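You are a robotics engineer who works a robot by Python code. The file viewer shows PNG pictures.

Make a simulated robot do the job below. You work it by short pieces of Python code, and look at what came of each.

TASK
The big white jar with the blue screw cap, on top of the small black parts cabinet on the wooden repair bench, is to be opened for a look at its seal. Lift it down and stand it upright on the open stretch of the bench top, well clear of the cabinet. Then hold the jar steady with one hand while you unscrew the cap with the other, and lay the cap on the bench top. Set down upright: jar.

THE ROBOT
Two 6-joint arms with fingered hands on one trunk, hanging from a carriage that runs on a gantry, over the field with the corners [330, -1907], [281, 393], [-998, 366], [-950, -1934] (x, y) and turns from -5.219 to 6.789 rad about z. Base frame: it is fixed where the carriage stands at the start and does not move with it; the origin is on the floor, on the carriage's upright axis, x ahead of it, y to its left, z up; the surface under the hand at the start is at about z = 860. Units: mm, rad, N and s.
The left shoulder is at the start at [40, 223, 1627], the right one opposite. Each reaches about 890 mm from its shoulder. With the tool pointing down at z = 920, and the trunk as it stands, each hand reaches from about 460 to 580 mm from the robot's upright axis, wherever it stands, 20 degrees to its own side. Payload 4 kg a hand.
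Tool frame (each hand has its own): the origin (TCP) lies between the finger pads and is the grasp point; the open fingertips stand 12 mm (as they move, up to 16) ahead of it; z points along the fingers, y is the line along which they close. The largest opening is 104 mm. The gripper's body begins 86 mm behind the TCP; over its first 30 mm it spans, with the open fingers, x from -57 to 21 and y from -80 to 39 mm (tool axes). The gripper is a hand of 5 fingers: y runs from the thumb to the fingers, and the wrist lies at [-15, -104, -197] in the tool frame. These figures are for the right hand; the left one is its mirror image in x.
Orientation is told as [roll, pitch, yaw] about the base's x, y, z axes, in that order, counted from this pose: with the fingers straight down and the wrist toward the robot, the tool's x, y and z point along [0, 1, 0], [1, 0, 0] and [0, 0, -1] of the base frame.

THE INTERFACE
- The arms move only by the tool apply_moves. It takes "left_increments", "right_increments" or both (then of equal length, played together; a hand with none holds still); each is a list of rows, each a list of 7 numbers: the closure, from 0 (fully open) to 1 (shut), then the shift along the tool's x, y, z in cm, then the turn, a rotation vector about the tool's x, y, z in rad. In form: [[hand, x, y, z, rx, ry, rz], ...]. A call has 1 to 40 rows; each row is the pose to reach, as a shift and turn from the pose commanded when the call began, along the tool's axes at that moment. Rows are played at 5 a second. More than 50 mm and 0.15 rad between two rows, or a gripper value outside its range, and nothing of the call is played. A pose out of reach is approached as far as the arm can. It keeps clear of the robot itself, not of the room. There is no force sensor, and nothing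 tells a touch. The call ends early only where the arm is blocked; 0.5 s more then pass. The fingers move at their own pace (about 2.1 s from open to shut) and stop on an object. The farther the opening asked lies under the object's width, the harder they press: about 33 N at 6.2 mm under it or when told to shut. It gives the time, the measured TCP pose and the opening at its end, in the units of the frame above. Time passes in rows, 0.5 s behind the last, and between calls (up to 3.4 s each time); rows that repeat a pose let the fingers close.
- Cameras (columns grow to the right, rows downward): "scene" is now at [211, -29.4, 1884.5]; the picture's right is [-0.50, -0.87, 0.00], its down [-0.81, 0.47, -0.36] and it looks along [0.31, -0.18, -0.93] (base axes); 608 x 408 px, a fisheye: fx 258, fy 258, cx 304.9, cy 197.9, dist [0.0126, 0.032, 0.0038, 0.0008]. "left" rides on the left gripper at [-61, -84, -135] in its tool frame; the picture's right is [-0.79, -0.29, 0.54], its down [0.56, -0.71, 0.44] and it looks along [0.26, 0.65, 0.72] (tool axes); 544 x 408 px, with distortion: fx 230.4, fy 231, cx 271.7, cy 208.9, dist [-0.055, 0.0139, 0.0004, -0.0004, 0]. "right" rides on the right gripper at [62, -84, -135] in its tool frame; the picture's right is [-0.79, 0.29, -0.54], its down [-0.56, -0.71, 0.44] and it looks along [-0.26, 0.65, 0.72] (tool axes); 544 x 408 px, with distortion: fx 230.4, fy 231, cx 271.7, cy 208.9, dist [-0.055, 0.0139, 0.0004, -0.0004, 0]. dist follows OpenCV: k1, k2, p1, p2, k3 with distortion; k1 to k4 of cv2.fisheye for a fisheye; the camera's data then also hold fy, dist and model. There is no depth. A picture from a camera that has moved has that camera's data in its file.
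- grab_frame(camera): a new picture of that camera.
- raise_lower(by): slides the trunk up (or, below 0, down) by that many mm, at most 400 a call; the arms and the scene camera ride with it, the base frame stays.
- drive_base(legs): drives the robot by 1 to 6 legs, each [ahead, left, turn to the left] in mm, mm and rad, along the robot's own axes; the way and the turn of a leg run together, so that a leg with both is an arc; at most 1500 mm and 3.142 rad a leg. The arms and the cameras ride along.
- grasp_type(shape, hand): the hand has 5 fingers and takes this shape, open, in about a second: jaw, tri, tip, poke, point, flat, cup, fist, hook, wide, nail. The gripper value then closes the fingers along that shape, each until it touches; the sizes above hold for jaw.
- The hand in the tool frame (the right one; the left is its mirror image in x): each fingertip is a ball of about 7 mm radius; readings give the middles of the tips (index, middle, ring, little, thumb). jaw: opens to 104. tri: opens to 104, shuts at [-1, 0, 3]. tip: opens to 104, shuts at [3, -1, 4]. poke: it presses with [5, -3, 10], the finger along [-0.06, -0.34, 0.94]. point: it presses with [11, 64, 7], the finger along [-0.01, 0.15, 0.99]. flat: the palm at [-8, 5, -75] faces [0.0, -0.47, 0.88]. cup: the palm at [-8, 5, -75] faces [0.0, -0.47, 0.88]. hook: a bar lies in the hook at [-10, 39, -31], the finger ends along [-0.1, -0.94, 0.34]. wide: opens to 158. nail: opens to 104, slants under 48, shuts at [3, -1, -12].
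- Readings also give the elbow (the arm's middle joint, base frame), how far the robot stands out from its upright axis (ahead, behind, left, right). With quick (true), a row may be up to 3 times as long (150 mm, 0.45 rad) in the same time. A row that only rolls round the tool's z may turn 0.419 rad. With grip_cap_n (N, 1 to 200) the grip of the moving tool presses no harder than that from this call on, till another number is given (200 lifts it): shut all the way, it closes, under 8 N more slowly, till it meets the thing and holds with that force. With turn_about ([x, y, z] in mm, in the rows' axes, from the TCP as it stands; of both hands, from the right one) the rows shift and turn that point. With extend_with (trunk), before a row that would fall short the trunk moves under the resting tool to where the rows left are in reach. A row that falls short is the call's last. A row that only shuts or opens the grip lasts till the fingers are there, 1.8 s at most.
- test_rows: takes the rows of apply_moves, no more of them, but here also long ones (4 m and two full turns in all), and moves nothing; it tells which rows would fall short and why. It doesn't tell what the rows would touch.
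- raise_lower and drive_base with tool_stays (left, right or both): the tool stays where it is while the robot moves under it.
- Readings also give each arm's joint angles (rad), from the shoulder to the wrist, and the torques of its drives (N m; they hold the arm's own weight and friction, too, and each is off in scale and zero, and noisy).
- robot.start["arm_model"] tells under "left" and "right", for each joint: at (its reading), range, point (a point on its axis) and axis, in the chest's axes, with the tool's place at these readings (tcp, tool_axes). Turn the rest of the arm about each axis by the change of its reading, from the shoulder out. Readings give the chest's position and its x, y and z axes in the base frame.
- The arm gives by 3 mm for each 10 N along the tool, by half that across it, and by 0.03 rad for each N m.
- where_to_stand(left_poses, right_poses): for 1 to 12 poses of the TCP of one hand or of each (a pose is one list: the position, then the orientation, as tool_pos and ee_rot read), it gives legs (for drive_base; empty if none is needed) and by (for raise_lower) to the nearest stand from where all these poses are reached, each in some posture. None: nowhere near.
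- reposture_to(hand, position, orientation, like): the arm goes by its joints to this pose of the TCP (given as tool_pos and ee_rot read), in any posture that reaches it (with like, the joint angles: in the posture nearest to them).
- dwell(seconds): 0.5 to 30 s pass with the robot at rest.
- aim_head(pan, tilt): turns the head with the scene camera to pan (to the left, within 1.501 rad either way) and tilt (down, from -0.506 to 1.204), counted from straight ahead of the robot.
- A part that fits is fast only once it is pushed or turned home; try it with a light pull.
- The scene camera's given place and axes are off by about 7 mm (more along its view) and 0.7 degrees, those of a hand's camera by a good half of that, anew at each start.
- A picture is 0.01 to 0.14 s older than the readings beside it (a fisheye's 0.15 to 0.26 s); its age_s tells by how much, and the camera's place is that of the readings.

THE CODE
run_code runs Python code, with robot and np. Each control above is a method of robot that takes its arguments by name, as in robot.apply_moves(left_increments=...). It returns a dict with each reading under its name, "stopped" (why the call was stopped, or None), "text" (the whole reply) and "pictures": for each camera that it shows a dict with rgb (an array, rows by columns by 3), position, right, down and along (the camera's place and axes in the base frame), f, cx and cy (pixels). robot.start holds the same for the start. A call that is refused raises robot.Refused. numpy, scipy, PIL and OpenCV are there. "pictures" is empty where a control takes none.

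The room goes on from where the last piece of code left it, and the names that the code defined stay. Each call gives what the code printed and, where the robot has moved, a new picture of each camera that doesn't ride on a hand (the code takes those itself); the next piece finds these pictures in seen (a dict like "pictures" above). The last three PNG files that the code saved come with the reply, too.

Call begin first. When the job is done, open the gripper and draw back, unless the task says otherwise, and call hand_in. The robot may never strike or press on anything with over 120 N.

Request:
begin()

```text
The code runs in /workdir/runs/start0.
t: 0.0
left_tool_pos: [542.0, 272.0, 1417.1]
left_ee_rot: [0.0, -0.001, -0.001]
left_grip_width: 103.7
left_shape: jaw
left_fingertips: [[-11.1, 57.7, 2.7], [10.4, 59.2, 4.6], [31.1, 59.5, 0.2], [54.4, 54.9, -17.6], [0.0, -58.7, 2.1]]
left_joint angles: [0.599, 0.005, 0.0, 2.028, 0.007, -1.983, 0.003]
left_joint torques: [16.02, 0.91, -0.42, 4.58, -0.45, 0.73, 0.0]
left_elbow: [255.8, 222.4, 1360.9]
right_tool_pos: [550.9, -238.6, 1468.3]
right_ee_rot: [0.0, -0.001, 0.0]
right_grip_width: 103.9
right_shape: jaw
right_fingertips: [[10.5, 58.2, 3.6], [-10.6, 58.5, 3.8], [-30.8, 59.1, 0.0], [-55.0, 54.9, -17.9], [0.3, -58.8, 1.5]]
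right_joint angles: [0.752, 0.353, 0.0, 1.922, -2.754, 2.004, -3.011]
right_joint torques: [18.2, 1.73, 0.89, 5.61, 0.51, -1.02, 0.18]
right_elbow: [284.0, -341.2, 1412.6]
trunk travel left (down, up): [-800.0, 0.0]
robot x, y, heading: [-1.1, 2.9, -0.0]
stands out: [626.0, 94.0, 334.0, 406.0]
chest position: [-0.5, 0.1, 1627.1]
chest axes: [[1.0, 0.0, 0.0], [0.0, 1.0, 0.0], [0.0, 0.0, 1.0]]
head pan, tilt: [-0.524, 1.201]
at 0 s; pictures: scene
```

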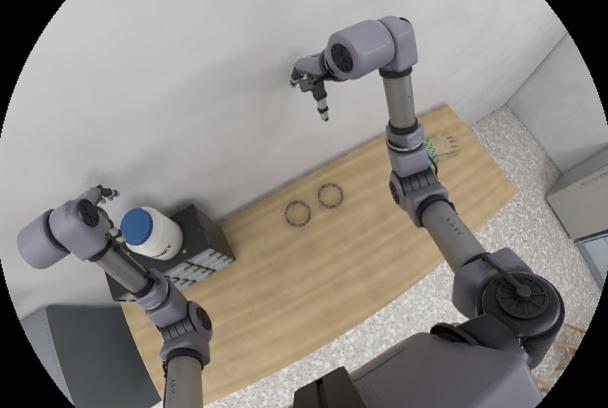

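```python
import numpy as np, cv2, json
from PIL import Image
s=robot.start
for k,v in s.items():
    if k not in('pictures','text'): print(k, v)
for c,p in s['pictures'].items():
    print(c,{k:v for k,v in p.items() if k!='rgb'})
def save(p,name,sc=2):
    im=Image.fromarray(p['rgb']); im=im.resize((int(im.width*sc),int(im.height*sc)),Image.LANCZOS); im.save(name)
for c in ['scene','left','right']:
    r=robot.grab_frame(camera=c)
    p=r['pictures'][c]
    print(c,{k:v for k,v in p.items() if k!='rgb'})
    save(p,c+'.png')
```

```text
stopped None
t 0.0
left_tool_pos [542.0, 272.0, 1417.1]
left_ee_rot [0.0, -0.001, -0.001]
left_grip_width 103.7
left_shape jaw
left_fingertips [[-11.1, 57.7, 2.7], [10.4, 59.2, 4.6], [31.1, 59.5, 0.2], [54.4, 54.9, -17.6], [0.0, -58.7, 2.1]]
left_joint angles [0.599, 0.005, 0.0, 2.028, 0.007, -1.983, 0.003]
left_joint torques [16.02, 0.91, -0.42, 4.58, -0.45, 0.73, 0.0]
left_elbow [255.8, 222.4, 1360.9]
right_tool_pos [550.9, -238.6, 1468.3]
right_ee_rot [0.0, -0.001, 0.0]
right_grip_width 103.9
right_shape jaw
right_fingertips [[10.5, 58.2, 3.6], [-10.6, 58.5, 3.8], [-30.8, 59.1, 0.0], [-55.0, 54.9, -17.9], [0.3, -58.8, 1.5]]
right_joint angles [0.752, 0.353, 0.0, 1.922, -2.754, 2.004, -3.011]
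right_joint torques [18.2, 1.73, 0.89, 5.61, 0.51, -1.02, 0.18]
right_elbow [284.0, -341.2, 1412.6]
trunk travel left (down, up) [-800.0, 0.0]
robot x, y, heading [-1.1, 2.9, -0.0]
stands out [626.0, 94.0, 334.0, 406.0]
chest position [-0.5, 0.1, 1627.1]
chest axes [[1.0, 0.0, 0.0], [0.0, 1.0, 0.0], [0.0, 0.0, 1.0]]
head pan, tilt [-0.524, 1.201]
arm_model {'left': {'at': [0.59952, 0.00576, 0.0, 2.02877, 0.00646, -1.98252, 0.00367], 'range': [[-1.15192, 2.96706], [-0.40143, 2.56563], [0.0, 0.0], [0.03491, 2.51327], [-2.86234, 2.86234], [-2.00713, 2.00713], [-3.00197, 3.00197]], 'point': [[40.0, 152.3, 0.0], [40.0, 223.0, 0.0], [98.2, 223.6, -85.2], [259.1, 225.0, -267.0], [334.1, 224.9, -195.8], [437.3, 286.9, -12.7], [470.4, 286.9, -56.7]], 'axis': [[0.0, -1.0, 0.0], [0.8256, 0.0, 0.5642], [0.0, 0.0, 0.0], [0.0032, -1.0, -0.0047], [-0.4911, 0.0025, -0.8711], [-0.0024, -1.0, -0.0016], [-0.6018, 0.0002, 0.7986]], 'slides': [False, False, False, False, False, False, False], 'tcp': [541.8, 271.8, -210.0], 'tool_axes': [[-0.0005, 1.0, -0.0006], [1.0, 0.0005, 0.0], [0.0, -0.0006, -1.0]]}, 'right': {'at': [0.75136, 0.35256, 0.0, 1.92196, -2.75343, 2.00434, -3.00999], 'range': [[-1.15192, 2.96706], [-0.40143, 2.56563], [0.0, 0.0], [0.03491, 2.51327], [-2.86234, 2.86234], [-2.00713, 2.00713], [-3.00197, 3.00197]], 'point': [[40.0, -152.4, 0.0], [40.0, -223.0, 0.0], [106.1, -258.6, -70.8], [282.6, -341.8, -215.3], [354.5, -339.9, -141.0], [445.7, -252.9, 38.2], [478.8, -252.9, -5.7]], 'axis': [[0.0, -1.0, 0.0], [-0.7307, 0.0, -0.6827], [0.0, 0.0, 0.0], [-0.2357, -0.9385, 0.2523], [0.4657, 0.1188, 0.8769], [-0.1046, 0.9914, -0.0788], [0.6019, 0.0001, -0.7986]], 'slides': [False, False, False, False, False, False, False], 'tcp': [550.2, -237.9, -159.0], 'tool_axes': [[0.0002, 1.0,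 0.0003], [1.0, -0.0002, 0.0001], [0.0001, 0.0003, -1.0]]}}
scene {'position': array([ 211. ,  -29.4, 1884.5]), 'right': array([-0.4993, -0.8664,  0.    ]), 'down': array([-0.8075,  0.4654, -0.3624]), 'along': array([ 0.3139, -0.1809, -0.932 ]), 'f': 258.0, 'cx': 304.9, 'cy': 197.9, 'fy': 258.0, 'dist': array([0.0126, 0.032 , 0.0038, 0.0008]), 'model': 'fisheye', 'age_s': 0.189}
right {'position': array([ 464.9, -176.5, 1604.8]), 'right': array([ 0.2871, -0.789 ,  0.5433]), 'down': array([-0.7057, -0.5577, -0.4369]), 'along': array([ 0.6476, -0.258 , -0.7169]), 'f': 230.4, 'cx': 271.7, 'cy': 208.9, 'fy': 231.0, 'dist': array([-0.055 ,  0.0139,  0.0004, -0.0004,  0.    ]), 'model': 'radial', 'age_s': 0.044}
left {'position': array([ 457.5,  210.2, 1551.8]), 'right': array([-0.2878, -0.7895, -0.542 ]), 'down': array([-0.7067,  0.557 , -0.4362]), 'along': array([ 0.6463,  0.2575, -0.7184]), 'f': 230.4, 'cx': 271.7, 'cy': 208.9, 'fy': 231.0, 'dist': array([-0.055 ,  0.0139,  0.0004, -0.0004,  0.    ]), 'model': 'radial', 'age_s': 0.043}
scene {'position': array([ 211. ,  -29.4, 1884.5]), 'right': array([-0.4993, -0.8664,  0.    ]), 'down': array([-0.8075,  0.4654, -0.3624]), 'along': array([ 0.3139, -0.1809, -0.932 ]), 'f': 258.0, 'cx': 304.9, 'cy': 197.9, 'fy': 258.0, 'dist': array([0.0126, 0.032 , 0.0038, 0.0008]), 'model': 'fisheye', 'age_s': 0.189}
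left {'position': array([ 457.5,  210.2, 1551.8]), 'right': array([-0.2878, -0.7895, -0.542 ]), 'down': array([-0.7067,  0.557 , -0.4362]), 'along': array([ 0.6463,  0.2575, -0.7184]), 'f': 230.4, 'cx': 271.7, 'cy': 208.9, 'fy': 231.0, 'dist': array([-0.055 ,  0.0139,  0.0004, -0.0004,  0.    ]), 'model': 'radial', 'age_s': 0.043}
right {'position': array([ 464.9, -176.5, 1604.8]), 'right': array([ 0.2871, -0.789 ,  0.5433]), 'down': array([-0.7057, -0.5577, -0.4369]), 'along': array([ 0.6476, -0.258 , -0.7169]), 'f': 230.4, 'cx': 271.7, 'cy': 208.9, 'fy': 231.0, 'dist': array([-0.055 ,  0.0139,  0.0004, -0.0004,  0.    ]), 'model': 'radial', 'age_s': 0.044}
at 0 s; pictures: scene.png, left.png, right.png
```

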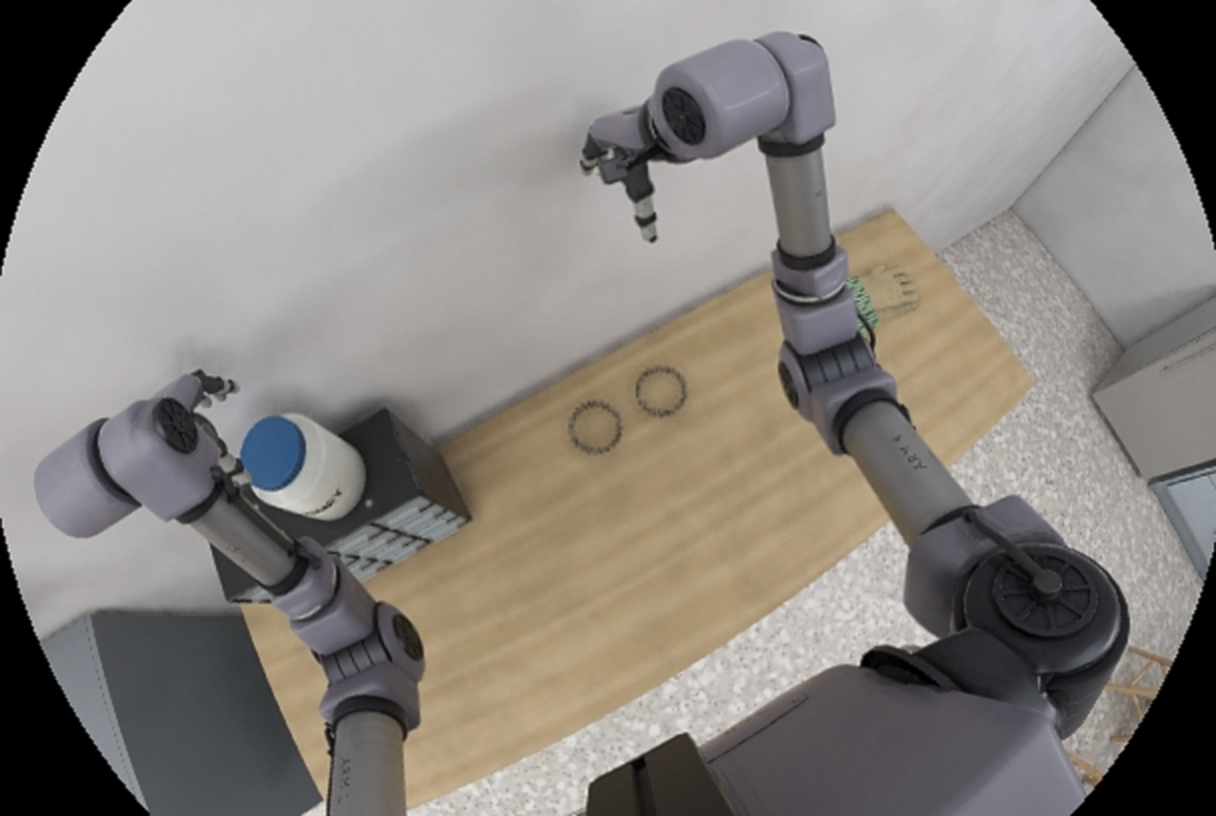

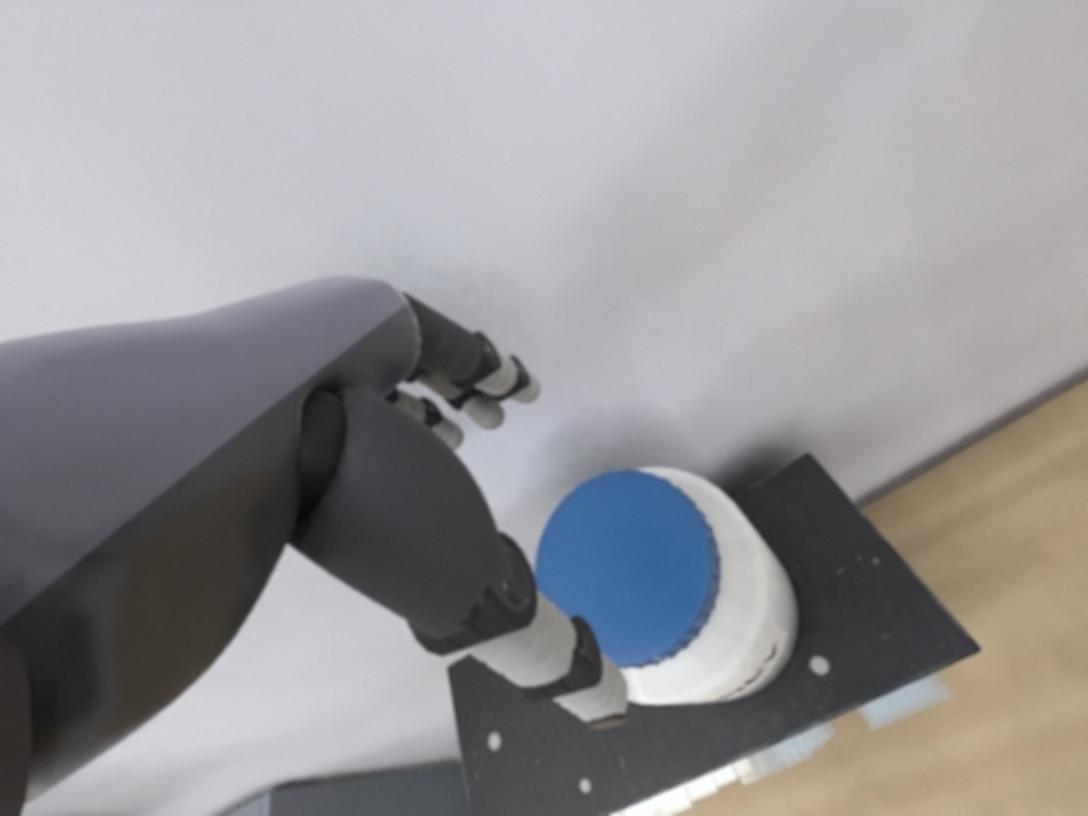

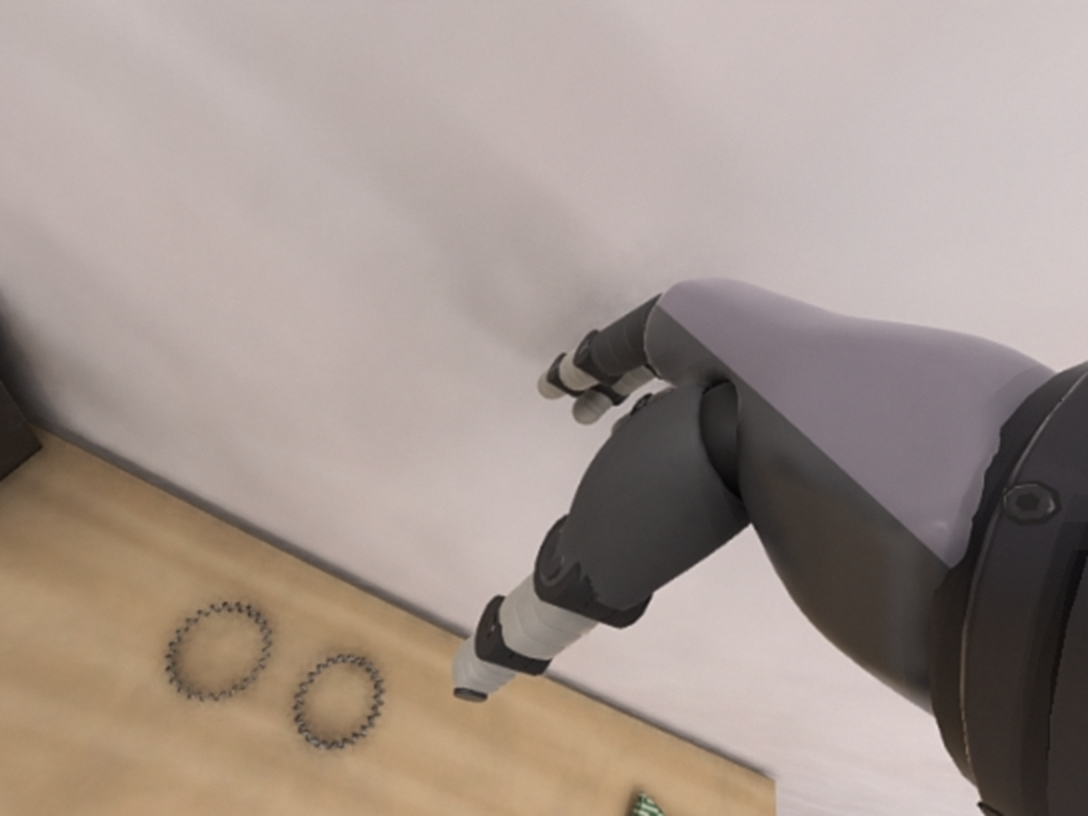

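```python
from scipy.spatial.transform import Rotation as Rot
np.set_printoptions(precision=3,suppress=True,linewidth=160)
def KD(p):
    return np.array([[p['f'],0,p['cx']],[0,p['fy'],p['cy']],[0,0,1.]]),np.array(p['dist'],float)
def camR(p):
    return np.stack([p['right'],p['down'],p['along']],1)
def ray(p,u,v):
    K,D=KD(p); pt=np.array([[[u,v]]],float)
    if p['model']=='fisheye':
        x=(u-p['cx'])/p['f']; y=(v-p['cy'])/p['fy']; td=np.hypot(x,y); th=td
        for i in range(30):
            f=th*(1+D[0]*th**2+D[1]*th**4+D[2]*th**6+D[3]*th**8)-td
            df=1+3*D[0]*th**2+5*D[1]*th**4+7*D[2]*th**6+9*D[3]*th**8
            th-=f/df
        d=np.array([x/td*np.sin(th),y/td*np.sin(th),np.cos(th)]) if td>1e-9 else np.array([0,0,1.])
    else:
        n=cv2.undistortPointsIter(pt,K,D,None,None,(3,100,1e-9))[0,0]; d=np.array([n[0],n[1],1.])
    d=camR(p)@d
    return np.array(p['position'],float), d/np.linalg.norm(d)
def proj(p,P):
    P=np.atleast_2d(np.array(P,float)); K,D=KD(p)
    Q=(P-p['position'])@camR(p)
    if p['model']=='fisheye':
        r=np.hypot(Q[:,0],Q[:,1]); th=np.arctan2(r,Q[:,2]); td=th*(1+D[0]*th**2+D[1]*th**4+D[2]*th**6+D[3]*th**8)
        s=td/np.maximum(r,1e-9)
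        return np.stack([p['cx']+p['f']*Q[:,0]*s,p['cy']+p['fy']*Q[:,1]*s],1)
    return cv2.projectPoints(Q.reshape(-1,1,3),np.zeros(3),np.zeros(3),K,D)[0][:,0]
def onz(p,u,v,z):
    o,d=ray(p,u,v); return o+d*(z-o[2])/d[2]
def tri(*obs):
    A=np.zeros((3,3));b=np.zeros(3);rs=[ray(*o) for o in obs]
    for o,d in rs:
        M=np.eye(3)-np.outer(d,d);A+=M;b+=M@o
    P=np.linalg.solve(A,b)
    return P,[round(float(np.linalg.norm(np.cross(P-o,d))),1) for o,d in rs]
def grab(c):
    return robot.grab_frame(camera=c)['pictures'][c]
S0=grab('scene');L0=grab('left');R0=grab('right')
h=lambda u,v:(u/2-0.25,v/2-0.25)
print('cap',tri((S0,*h(272,453)),(L0,*h(626,566))))
print('cab back right top',tri((S0,*h(385,408)),(L0,*h(808,453))))
print('cab front right top',tri((S0,*h(424,492)),(L0,*h(980,650))))
print('dot',tri((S0,*h(368,503)),(L0,*h(819,665))))
print('ring1',tri((S0,*h(595,427)),(R0,*h(219,651))))
print('ring2',tri((S0,*h(661,391)),(R0,*h(338,701))))
print('bench far corner',tri((S0,*h(893,208)),(R0,*h(775,780))))
for uv in [(595,427),(661,391),(893,208),(1033,380),(440,445),(470,519),(410,808),(700,650),(240,605),(325,800),(880,290)]:
    print(uv,onz(S0,*h(*uv),860))
```

```text
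cap (array([ 545.031,  277.641, 1328.443]), [2.3, 2.3])
cab back right top (array([ 614.848,  150.547, 1159.861]), [1.6, 1.6])
cab front right top (array([ 457.296,  146.139, 1162.106]), [3.8, 3.8])
dot (array([ 482.535,  231.483, 1170.124]), [2.2, 2.2])
ring1 (array([ 502.264, -161.943,  894.27 ]), [0.2, 0.2])
ring2 (array([ 506.459, -321.301,  881.14 ]), [1.2, 1.2])
bench far corner (array([  696.293, -1353.647,   775.037]), [3.8, 3.8])
(595, 427) [ 512.481 -166.322  860.   ]
(661, 391) [ 512.31  -328.596  860.   ]
(893, 208) [  655.964 -1247.925   860.   ]
(1033, 380) [   21.751 -1250.918   860.   ]
(440, 445) [640.834 141.981 860.   ]
(470, 519) [466.847 151.423 860.   ]
(410, 808) [ -6.533 556.064 860.   ]
(700, 650) [  15.138 -116.065  860.   ]
(240, 605) [535.603 743.201 860.   ]
(325, 800) [ 73.476 732.422 860.   ]
(880, 290) [ 462.958 -982.953  860.   ]
at 0 s; pictures: none, as the robot has not moved
```

```python
def crop(p,box,name,sc=6,grid=20,marks=None):
    x0,y0,x1,y1=box
    im=cv2.resize(p['rgb'][y0:y1,x0:x1],None,fx=sc,fy=sc,interpolation=cv2.INTER_CUBIC).copy()
    if grid:
        for x in range((x0//grid+1)*grid,x1,grid):
            X=int((x-x0+.5)*sc); cv2.line(im,(X,0),(X,10),(255,0,0),1); cv2.putText(im,str(x),(X-12,24),0,.4,(255,0,0),1)
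        for y in range((y0//grid+1)*grid,y1,grid):
            Y=int((y-y0+.5)*sc); cv2.line(im,(0,Y),(10,Y),(255,0,0),1); cv2.putText(im,str(y),(12,Y+4),0,.4,(255,0,0),1)
    if marks is not None:
        for pts,col in marks:
            for u,v in pts:
                if np.isfinite(u) and abs(u)<5000 and abs(v)<5000: cv2.circle(im,(int((u-x0+.5)*sc),int((v-y0+.5)*sc)),1,col,-1)
    Image.fromarray(im).save(name)
def circ(c,r,n=90):
    a=np.linspace(0,2*np.pi,n,endpoint=False); return np.stack([c[0]+r*np.cos(a),c[1]+r*np.sin(a),np.full(n,c[2])],1)
for uv in [(537,566),(560,500),(630,470),(690,497),(716,560),(690,635),(630,664)]:
    P=onz(L0,*h(*uv),1328); print(P, np.hypot(P[0]-545,P[1]-277.6))
crop(L0,(220,200,440,400),'a.png',5)
crop(S0,(90,180,250,320),'b.png',7)
r=robot.aim_head(pan=0.3,tilt=1.0)
S1=grab('scene'); save(S1,'c.png')
```

```text
[ 568.954  328.186 1328.   ] 55.97042920370389
[ 597.898  300.451 1328.   ] 57.62288981998644
[ 589.659  254.518 1328.   ] 50.2711816181924
[ 557.824  233.564 1328.   ] 45.86474404406552
[ 524.717  238.054 1328.   ] 44.44455838728741
[ 501.501  264.757 1328.   ] 45.35535587723378
[ 501.879  296.675 1328.   ] 47.15131659709635
at 2 s; pictures: scene, a.png, b.png, c.png
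```

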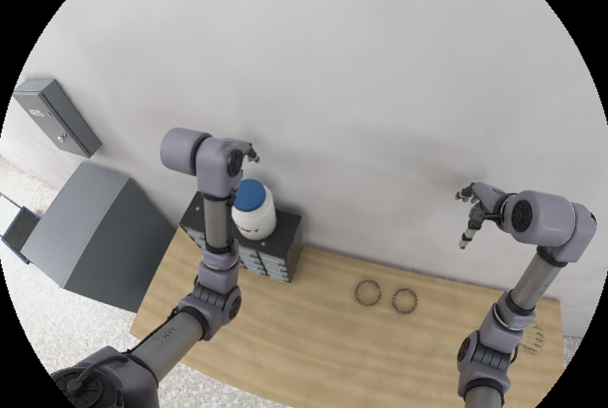

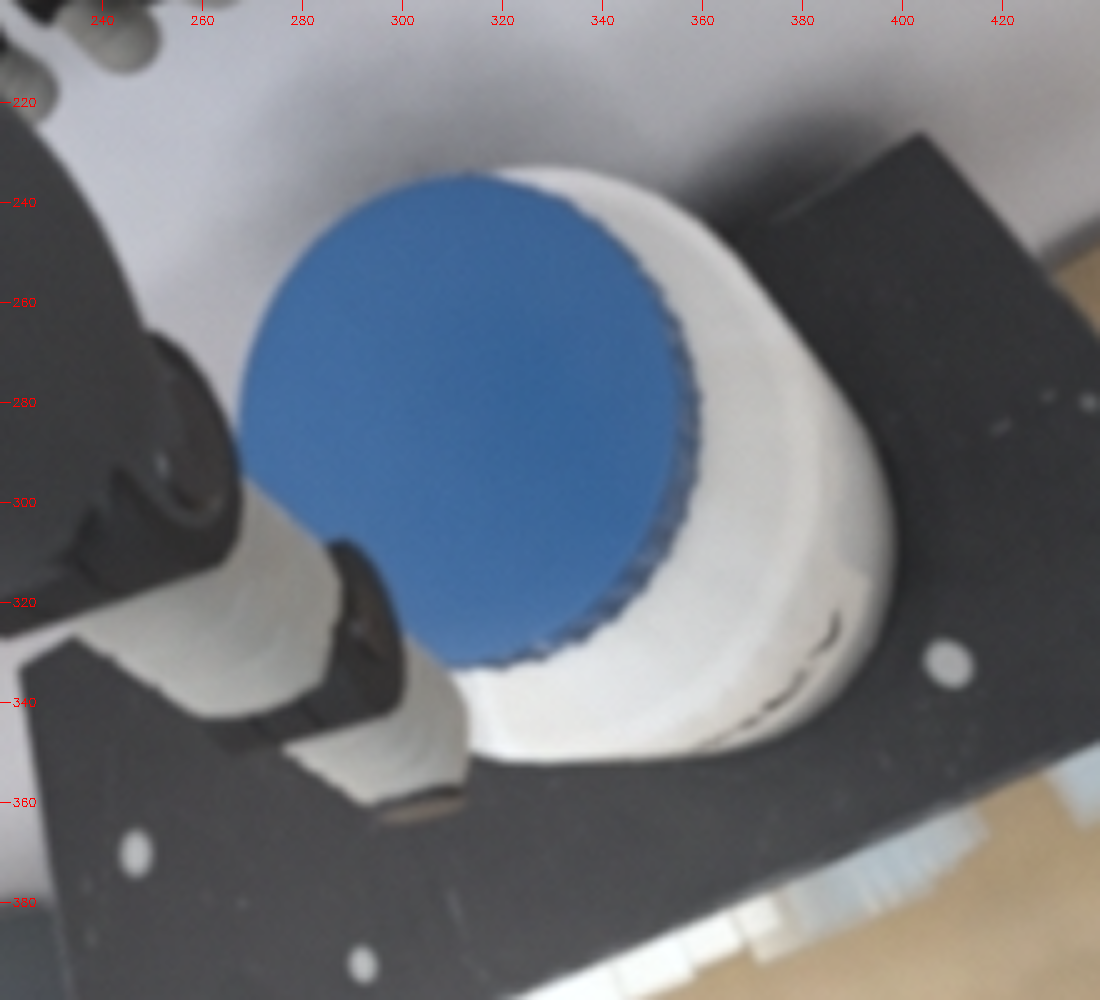

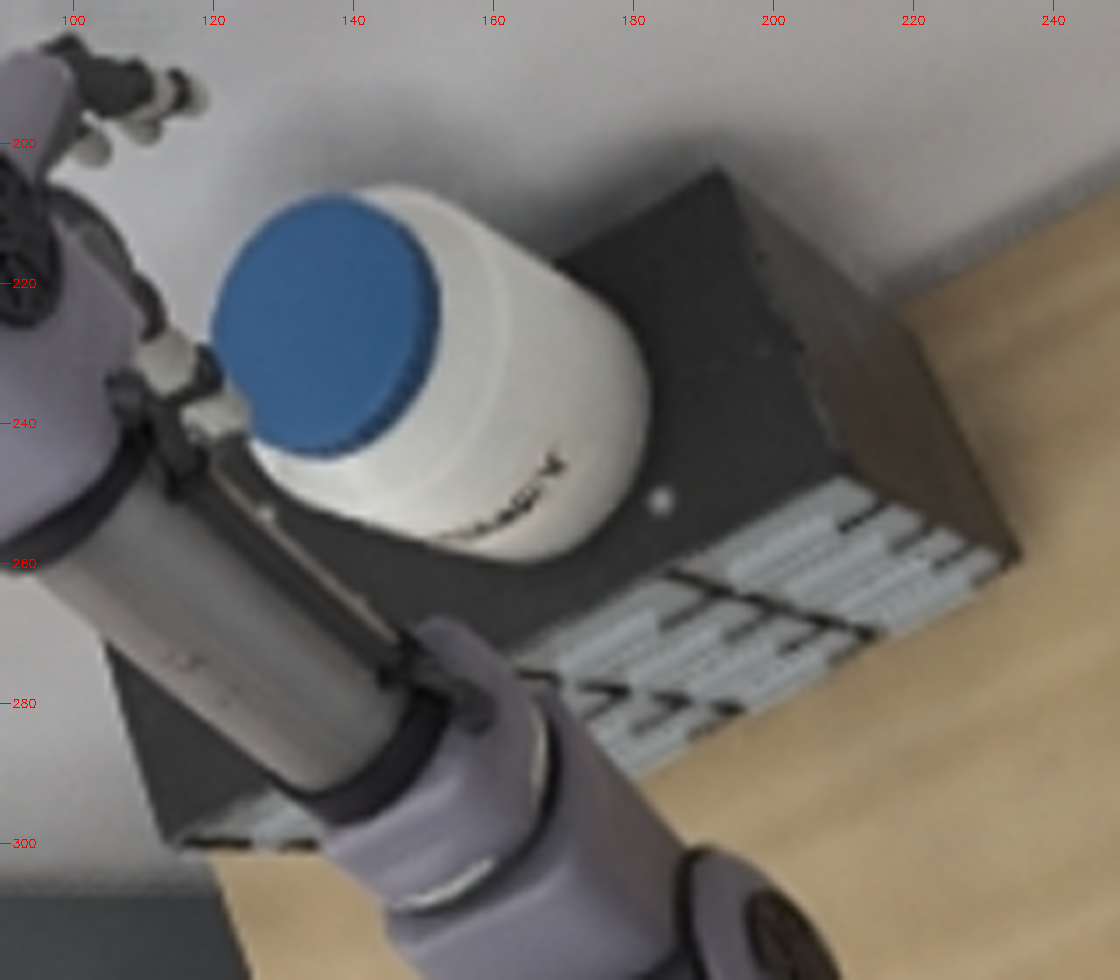

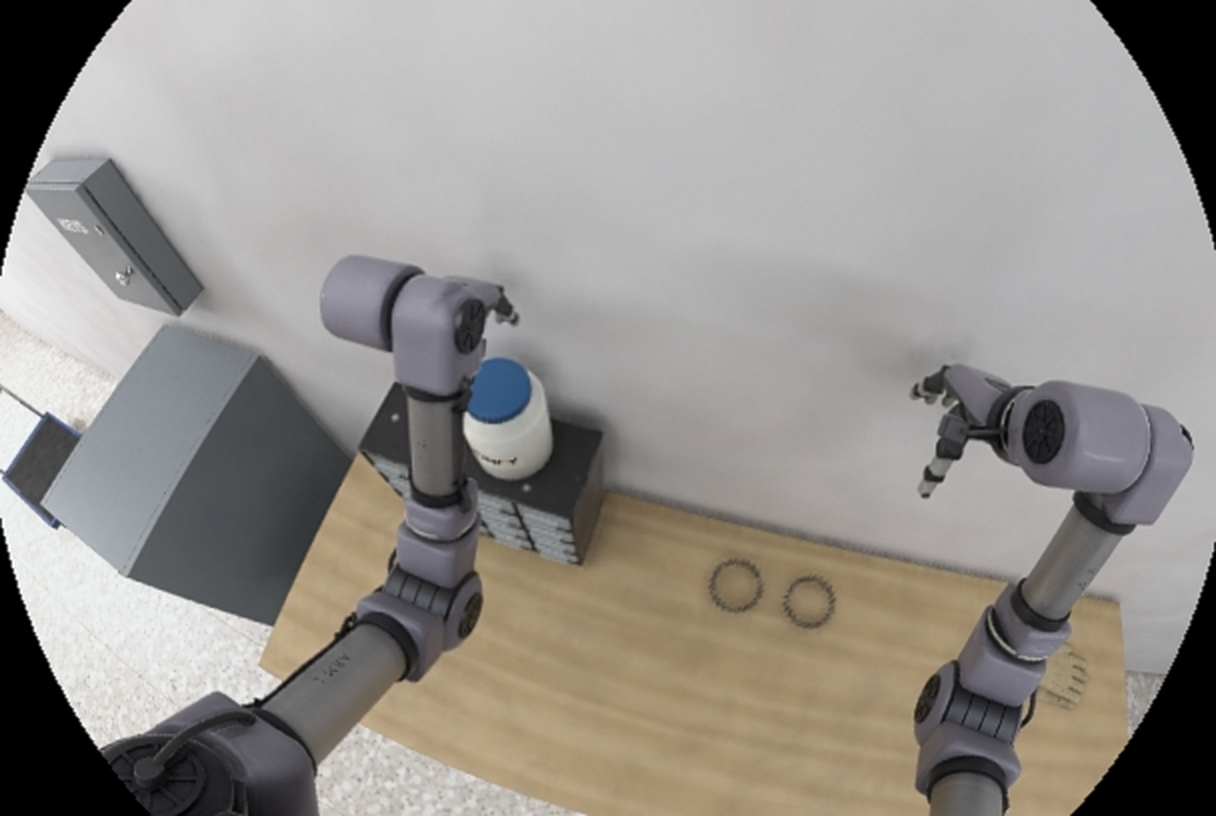

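```python
ims=[]
for pan,tilt in [(1.5,0.9),(-1.5,0.9)]:
    r=robot.aim_head(pan=pan,tilt=tilt); ims.append(grab('scene')['rgb'])
Image.fromarray(np.vstack(ims)).resize((912,1224)).save('a.png')
r=robot.aim_head(pan=0.3,tilt=1.0)
print(r['text'])
```

```text
t: 8.6
left_tool_pos: [542.0, 272.0, 1417.1]
left_ee_rot: [0.0, -0.001, -0.001]
left_grip_width: 103.7
left_shape: jaw
left_fingertips: [[-11.1, 57.7, 2.7], [10.4, 59.2, 4.6], [31.1, 59.5, 0.2], [54.4, 54.9, -17.6], [0.0, -58.7, 2.1]]
left_joint angles: [0.599, 0.005, 0.0, 2.028, 0.007, -1.983, 0.003]
left_joint torques: [16.12, 0.94, -0.47, 4.71, -0.43, 0.72, -0.01]
left_elbow: [255.8, 222.4, 1360.9]
right_tool_pos: [550.9, -238.6, 1468.3]
right_ee_rot: [0.0, -0.001, 0.0]
right_grip_width: 103.9
right_shape: jaw
right_fingertips: [[10.5, 58.2, 3.6], [-10.6, 58.5, 3.8], [-30.8, 59.1, 0.0], [-55.0, 54.9, -17.9], [0.3, -58.8, 1.5]]
right_joint angles: [0.752, 0.353, 0.0, 1.922, -2.754, 2.004, -3.011]
right_joint torques: [18.32, 1.67, 0.19, 5.11, 0.52, -0.98, 0.21]
right_elbow: [284.0, -341.2, 1412.6]
trunk travel left (down, up): [-800.0, 0.0]
robot x, y, heading: [-1.1, 2.9, -0.0]
stands out: [626.0, 94.0, 334.0, 406.0]
chest position: [-0.5, 0.1, 1627.1]
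chest axes: [[1.0, 0.0, 0.0], [0.0, 1.0, 0.0], [0.0, 0.0, 1.0]]
head pan, tilt: [0.298, 1.0]
at 9 s; pictures: scene, a.png
```

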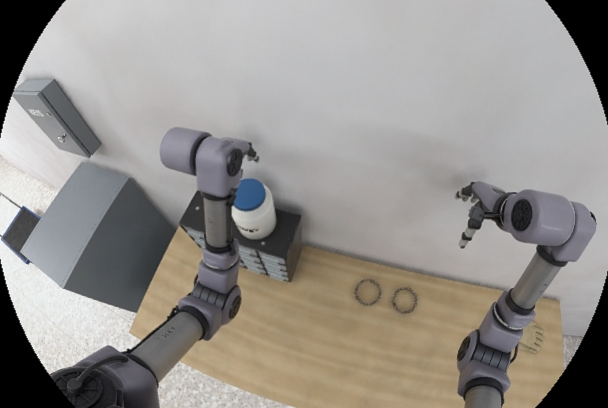

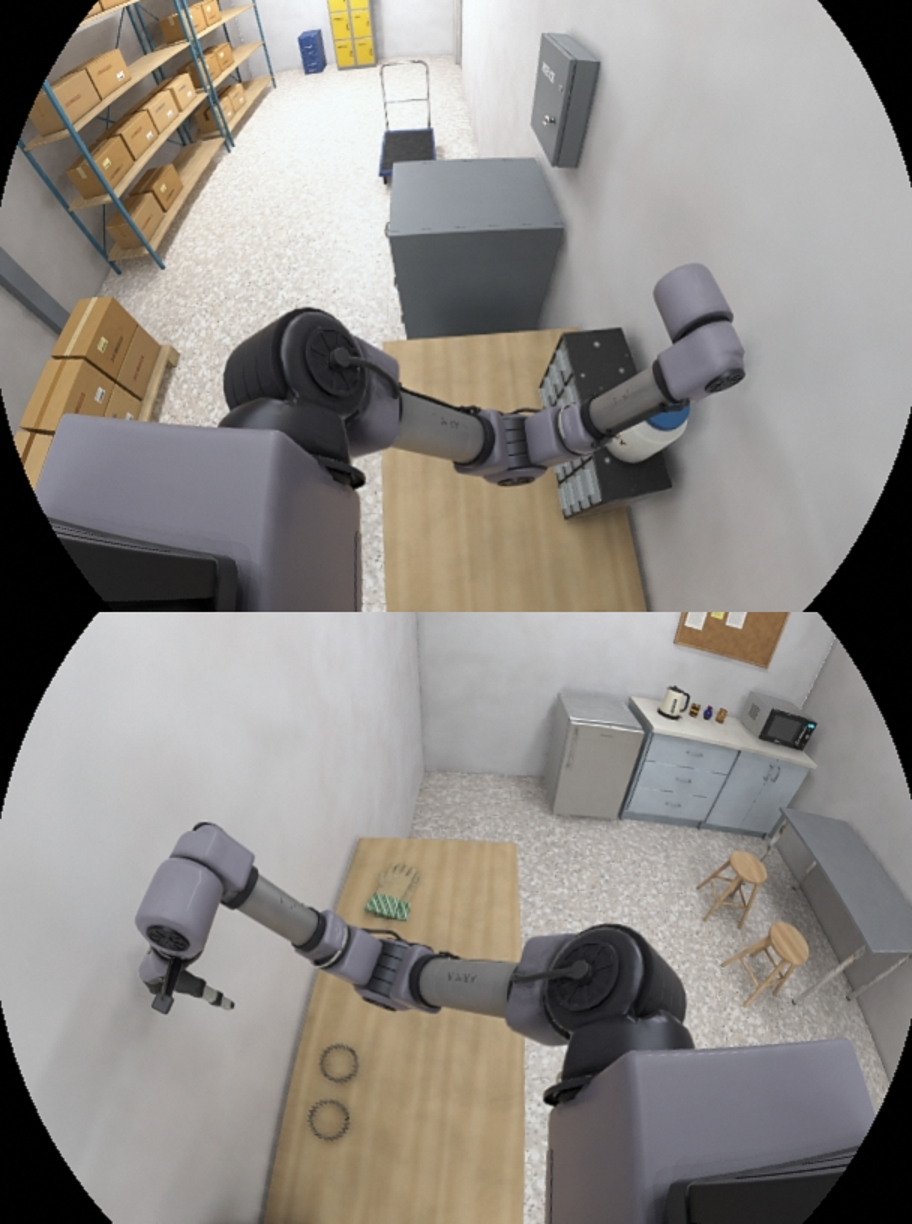

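```python
def st(r,keys=('t','left_tool_pos','left_ee_rot','left_grip_width','left_joint angles','left_joint torques','right_tool_pos','right_ee_rot','right_grip_width','right_joint angles','right_joint torques','robot x, y, heading','chest position','stopped')):
    global last
    last=r
    for k in keys:
        if k in r: print(k,r[k])
r=robot.drive_base(legs=[[-300,0,0]]); st(r)
S2=grab('scene');L2=grab('left');R2=grab('right')
r=robot.drive_base(legs=[[0,270,0]]); 
r=robot.raise_lower(by=-250); st(r)
r=robot.aim_head(pan=0.0,tilt=0.7)
S3=grab('scene');L3=grab('left');R3=grab('right')
save(L2,'a.png');save(S3,'b.png');
Image.fromarray(np.hstack([L3['rgb'],R3['rgb']])).save('c.png')
```

```text
t 10.7
left_tool_pos [234.6, 273.5, 1417.3]
left_ee_rot [0.0, -0.001, 0.001]
left_grip_width 103.7
left_joint angles [0.599, 0.005, 0.0, 2.03, 0.007, -1.983, 0.003]
left_joint torques [16.44, 1.07, -0.36, 4.39, -0.43, 0.65, 0.0]
right_tool_pos [242.9, -237.3, 1468.2]
right_ee_rot [0.0, -0.001, 0.002]
right_grip_width 103.9
right_joint angles [0.75, 0.353, 0.0, 1.922, -2.754, 2.004, -3.009]
right_joint torques [18.63, 1.65, 0.74, 5.04, 0.49, -0.95, 0.2]
robot x, y, heading [-308.0, -1.8, 0.005]
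chest position [-306.7, -0.3, 1627.3]
stopped None
t 16.4
left_tool_pos [230.6, 543.2, 1167.6]
left_ee_rot [0.001, 0.0, 0.011]
left_grip_width 103.7
left_joint angles [0.595, 0.005, 0.0, 2.03, 0.007, -1.979, 0.003]
left_joint torques [15.58, 0.87, -0.53, 4.32, -0.45, 0.81, -0.03]
right_tool_pos [243.6, 32.0, 1218.5]
right_ee_rot [-0.001, 0.0, 0.01]
right_grip_width 103.8
right_joint angles [0.747, 0.353, 0.0, 1.923, -2.752, 2.002, -3.009]
right_joint torques [17.73, 2.39, 0.41, 5.41, 0.51, -1.16, 0.17]
robot x, y, heading [-304.8, 265.5, 0.013]
chest position [-309.1, 265.2, 1378.2]
stopped None
at 18 s; pictures: scene, a.png, b.png, c.png
```

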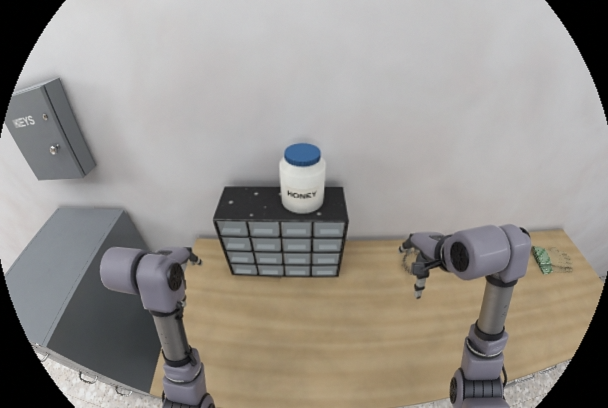

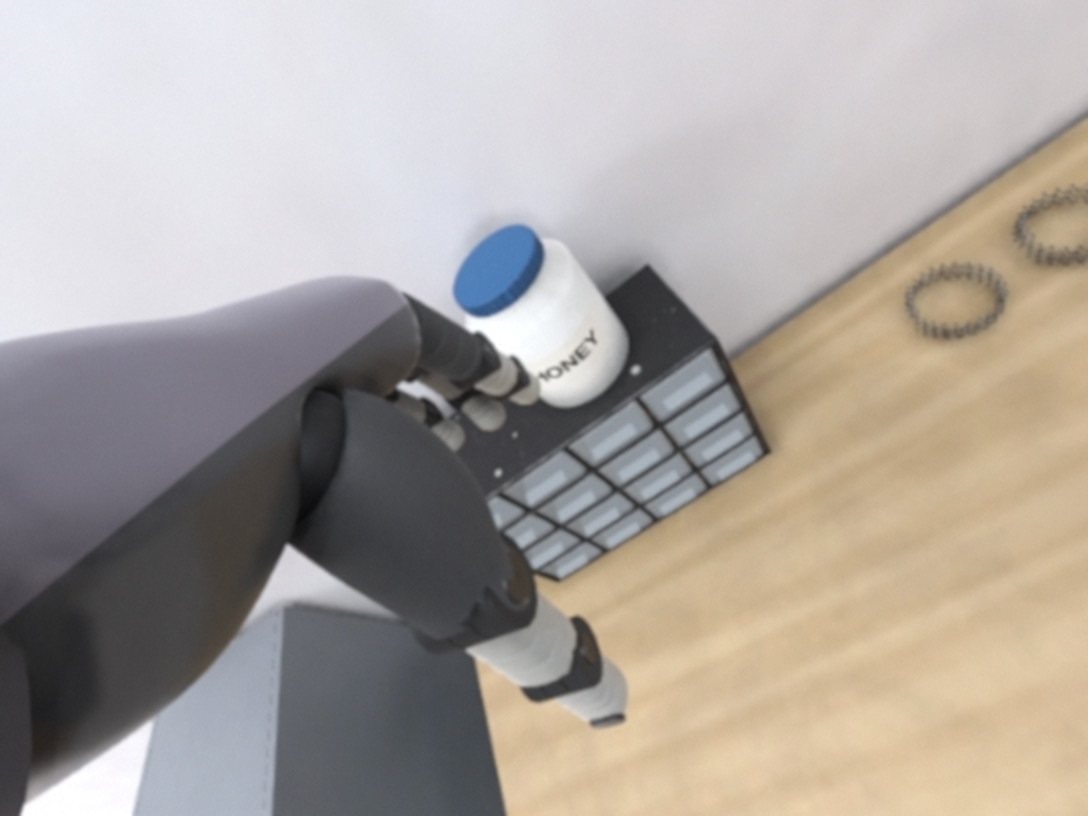

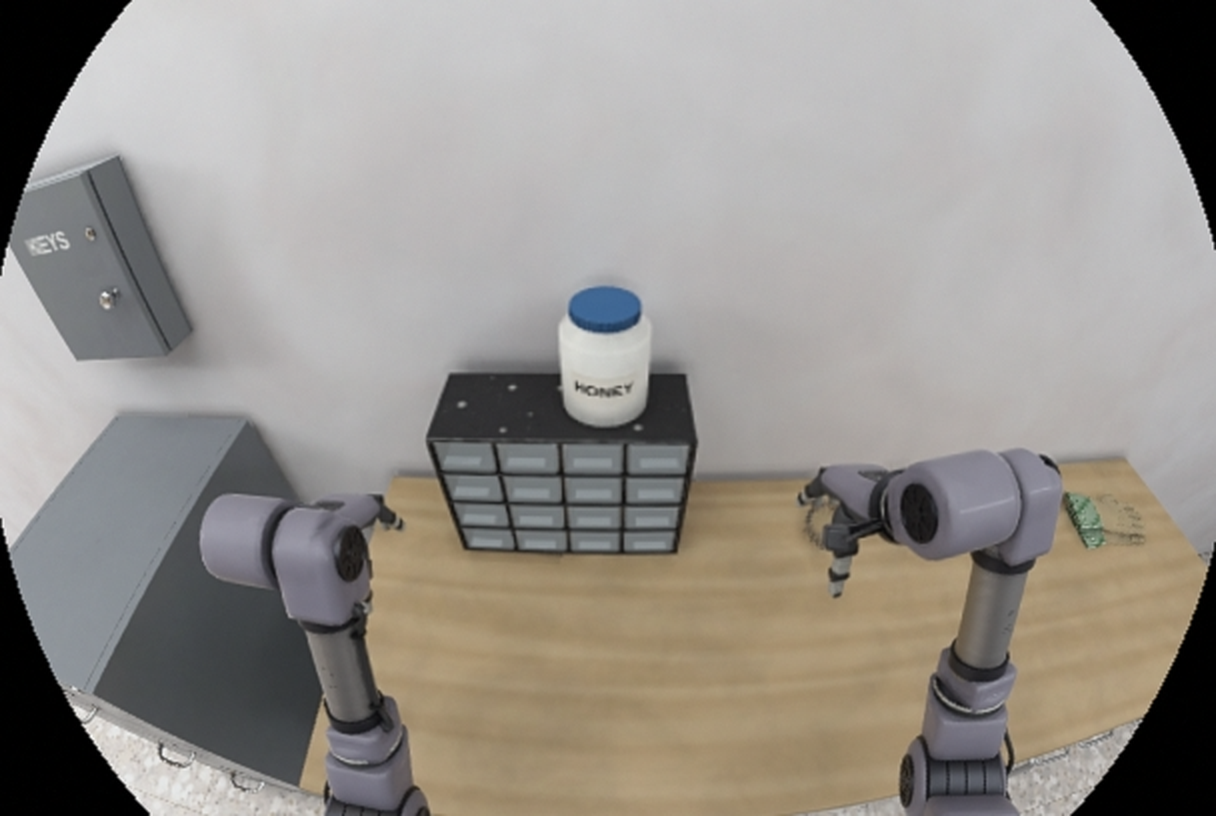

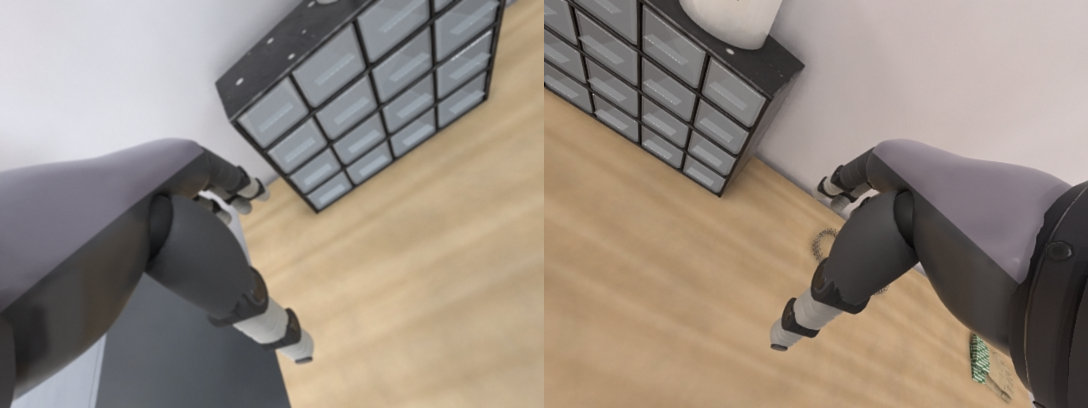

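```python
crop(S3,(255,130,355,230),'a.png',10,10)
crop(L2,(215,100,335,220),'b.png',8,10)
crop(R2,(0,60,200,260),'c.png',5,20)
print('cab FR top',tri((S3,*h(697,440)),(L2,*h(716,338)),(L0,*h(980,650)),(R3,769-544,97)))
print('cab FR bot',tri((S3,*h(678,553)),(L2,*h(770,452)),(R3,721-544,197),(L3,488,98)))
print('cab FL bot',tri((S3,*h(464,549)),(L2,*h(559,581)),(L3,318,213)))
print('cab FL top',tri((S3,*h(427,440)),(L3,230,122)))
print('cab BR top',tri((S3,*h(686,375)),(L2,*h(648,265)),(L0,*h(808,453)),(R3,805-544,65)))
print('dot',tri((S3,*h(638,427)),(L2,*h(635,370)),(L0,*h(819,665)),(R3,730-544,51)))
```

```text
cab FR top (array([ 454.781,  150.268, 1162.444]), [2.7, 2.1, 1.5, 3.1])
cab FR bot (array([452.668, 149.049, 871.534]), [3.4, 0.8, 2.1, 3.0])
cab FL bot (array([446.141, 541.79 , 873.249]), [6.2, 2.2, 4.4])
cab FL top (array([ 456.045,  545.183, 1156.646]), [0.3, 0.3])
cab BR top (array([ 612.814,  151.753, 1159.006]), [0.2, 1.5, 1.0, 2.1])
dot (array([ 482.435,  233.746, 1161.633]), [2.0, 0.8, 0.9, 1.6])
at 18 s; pictures: a.png, b.png, c.png
```

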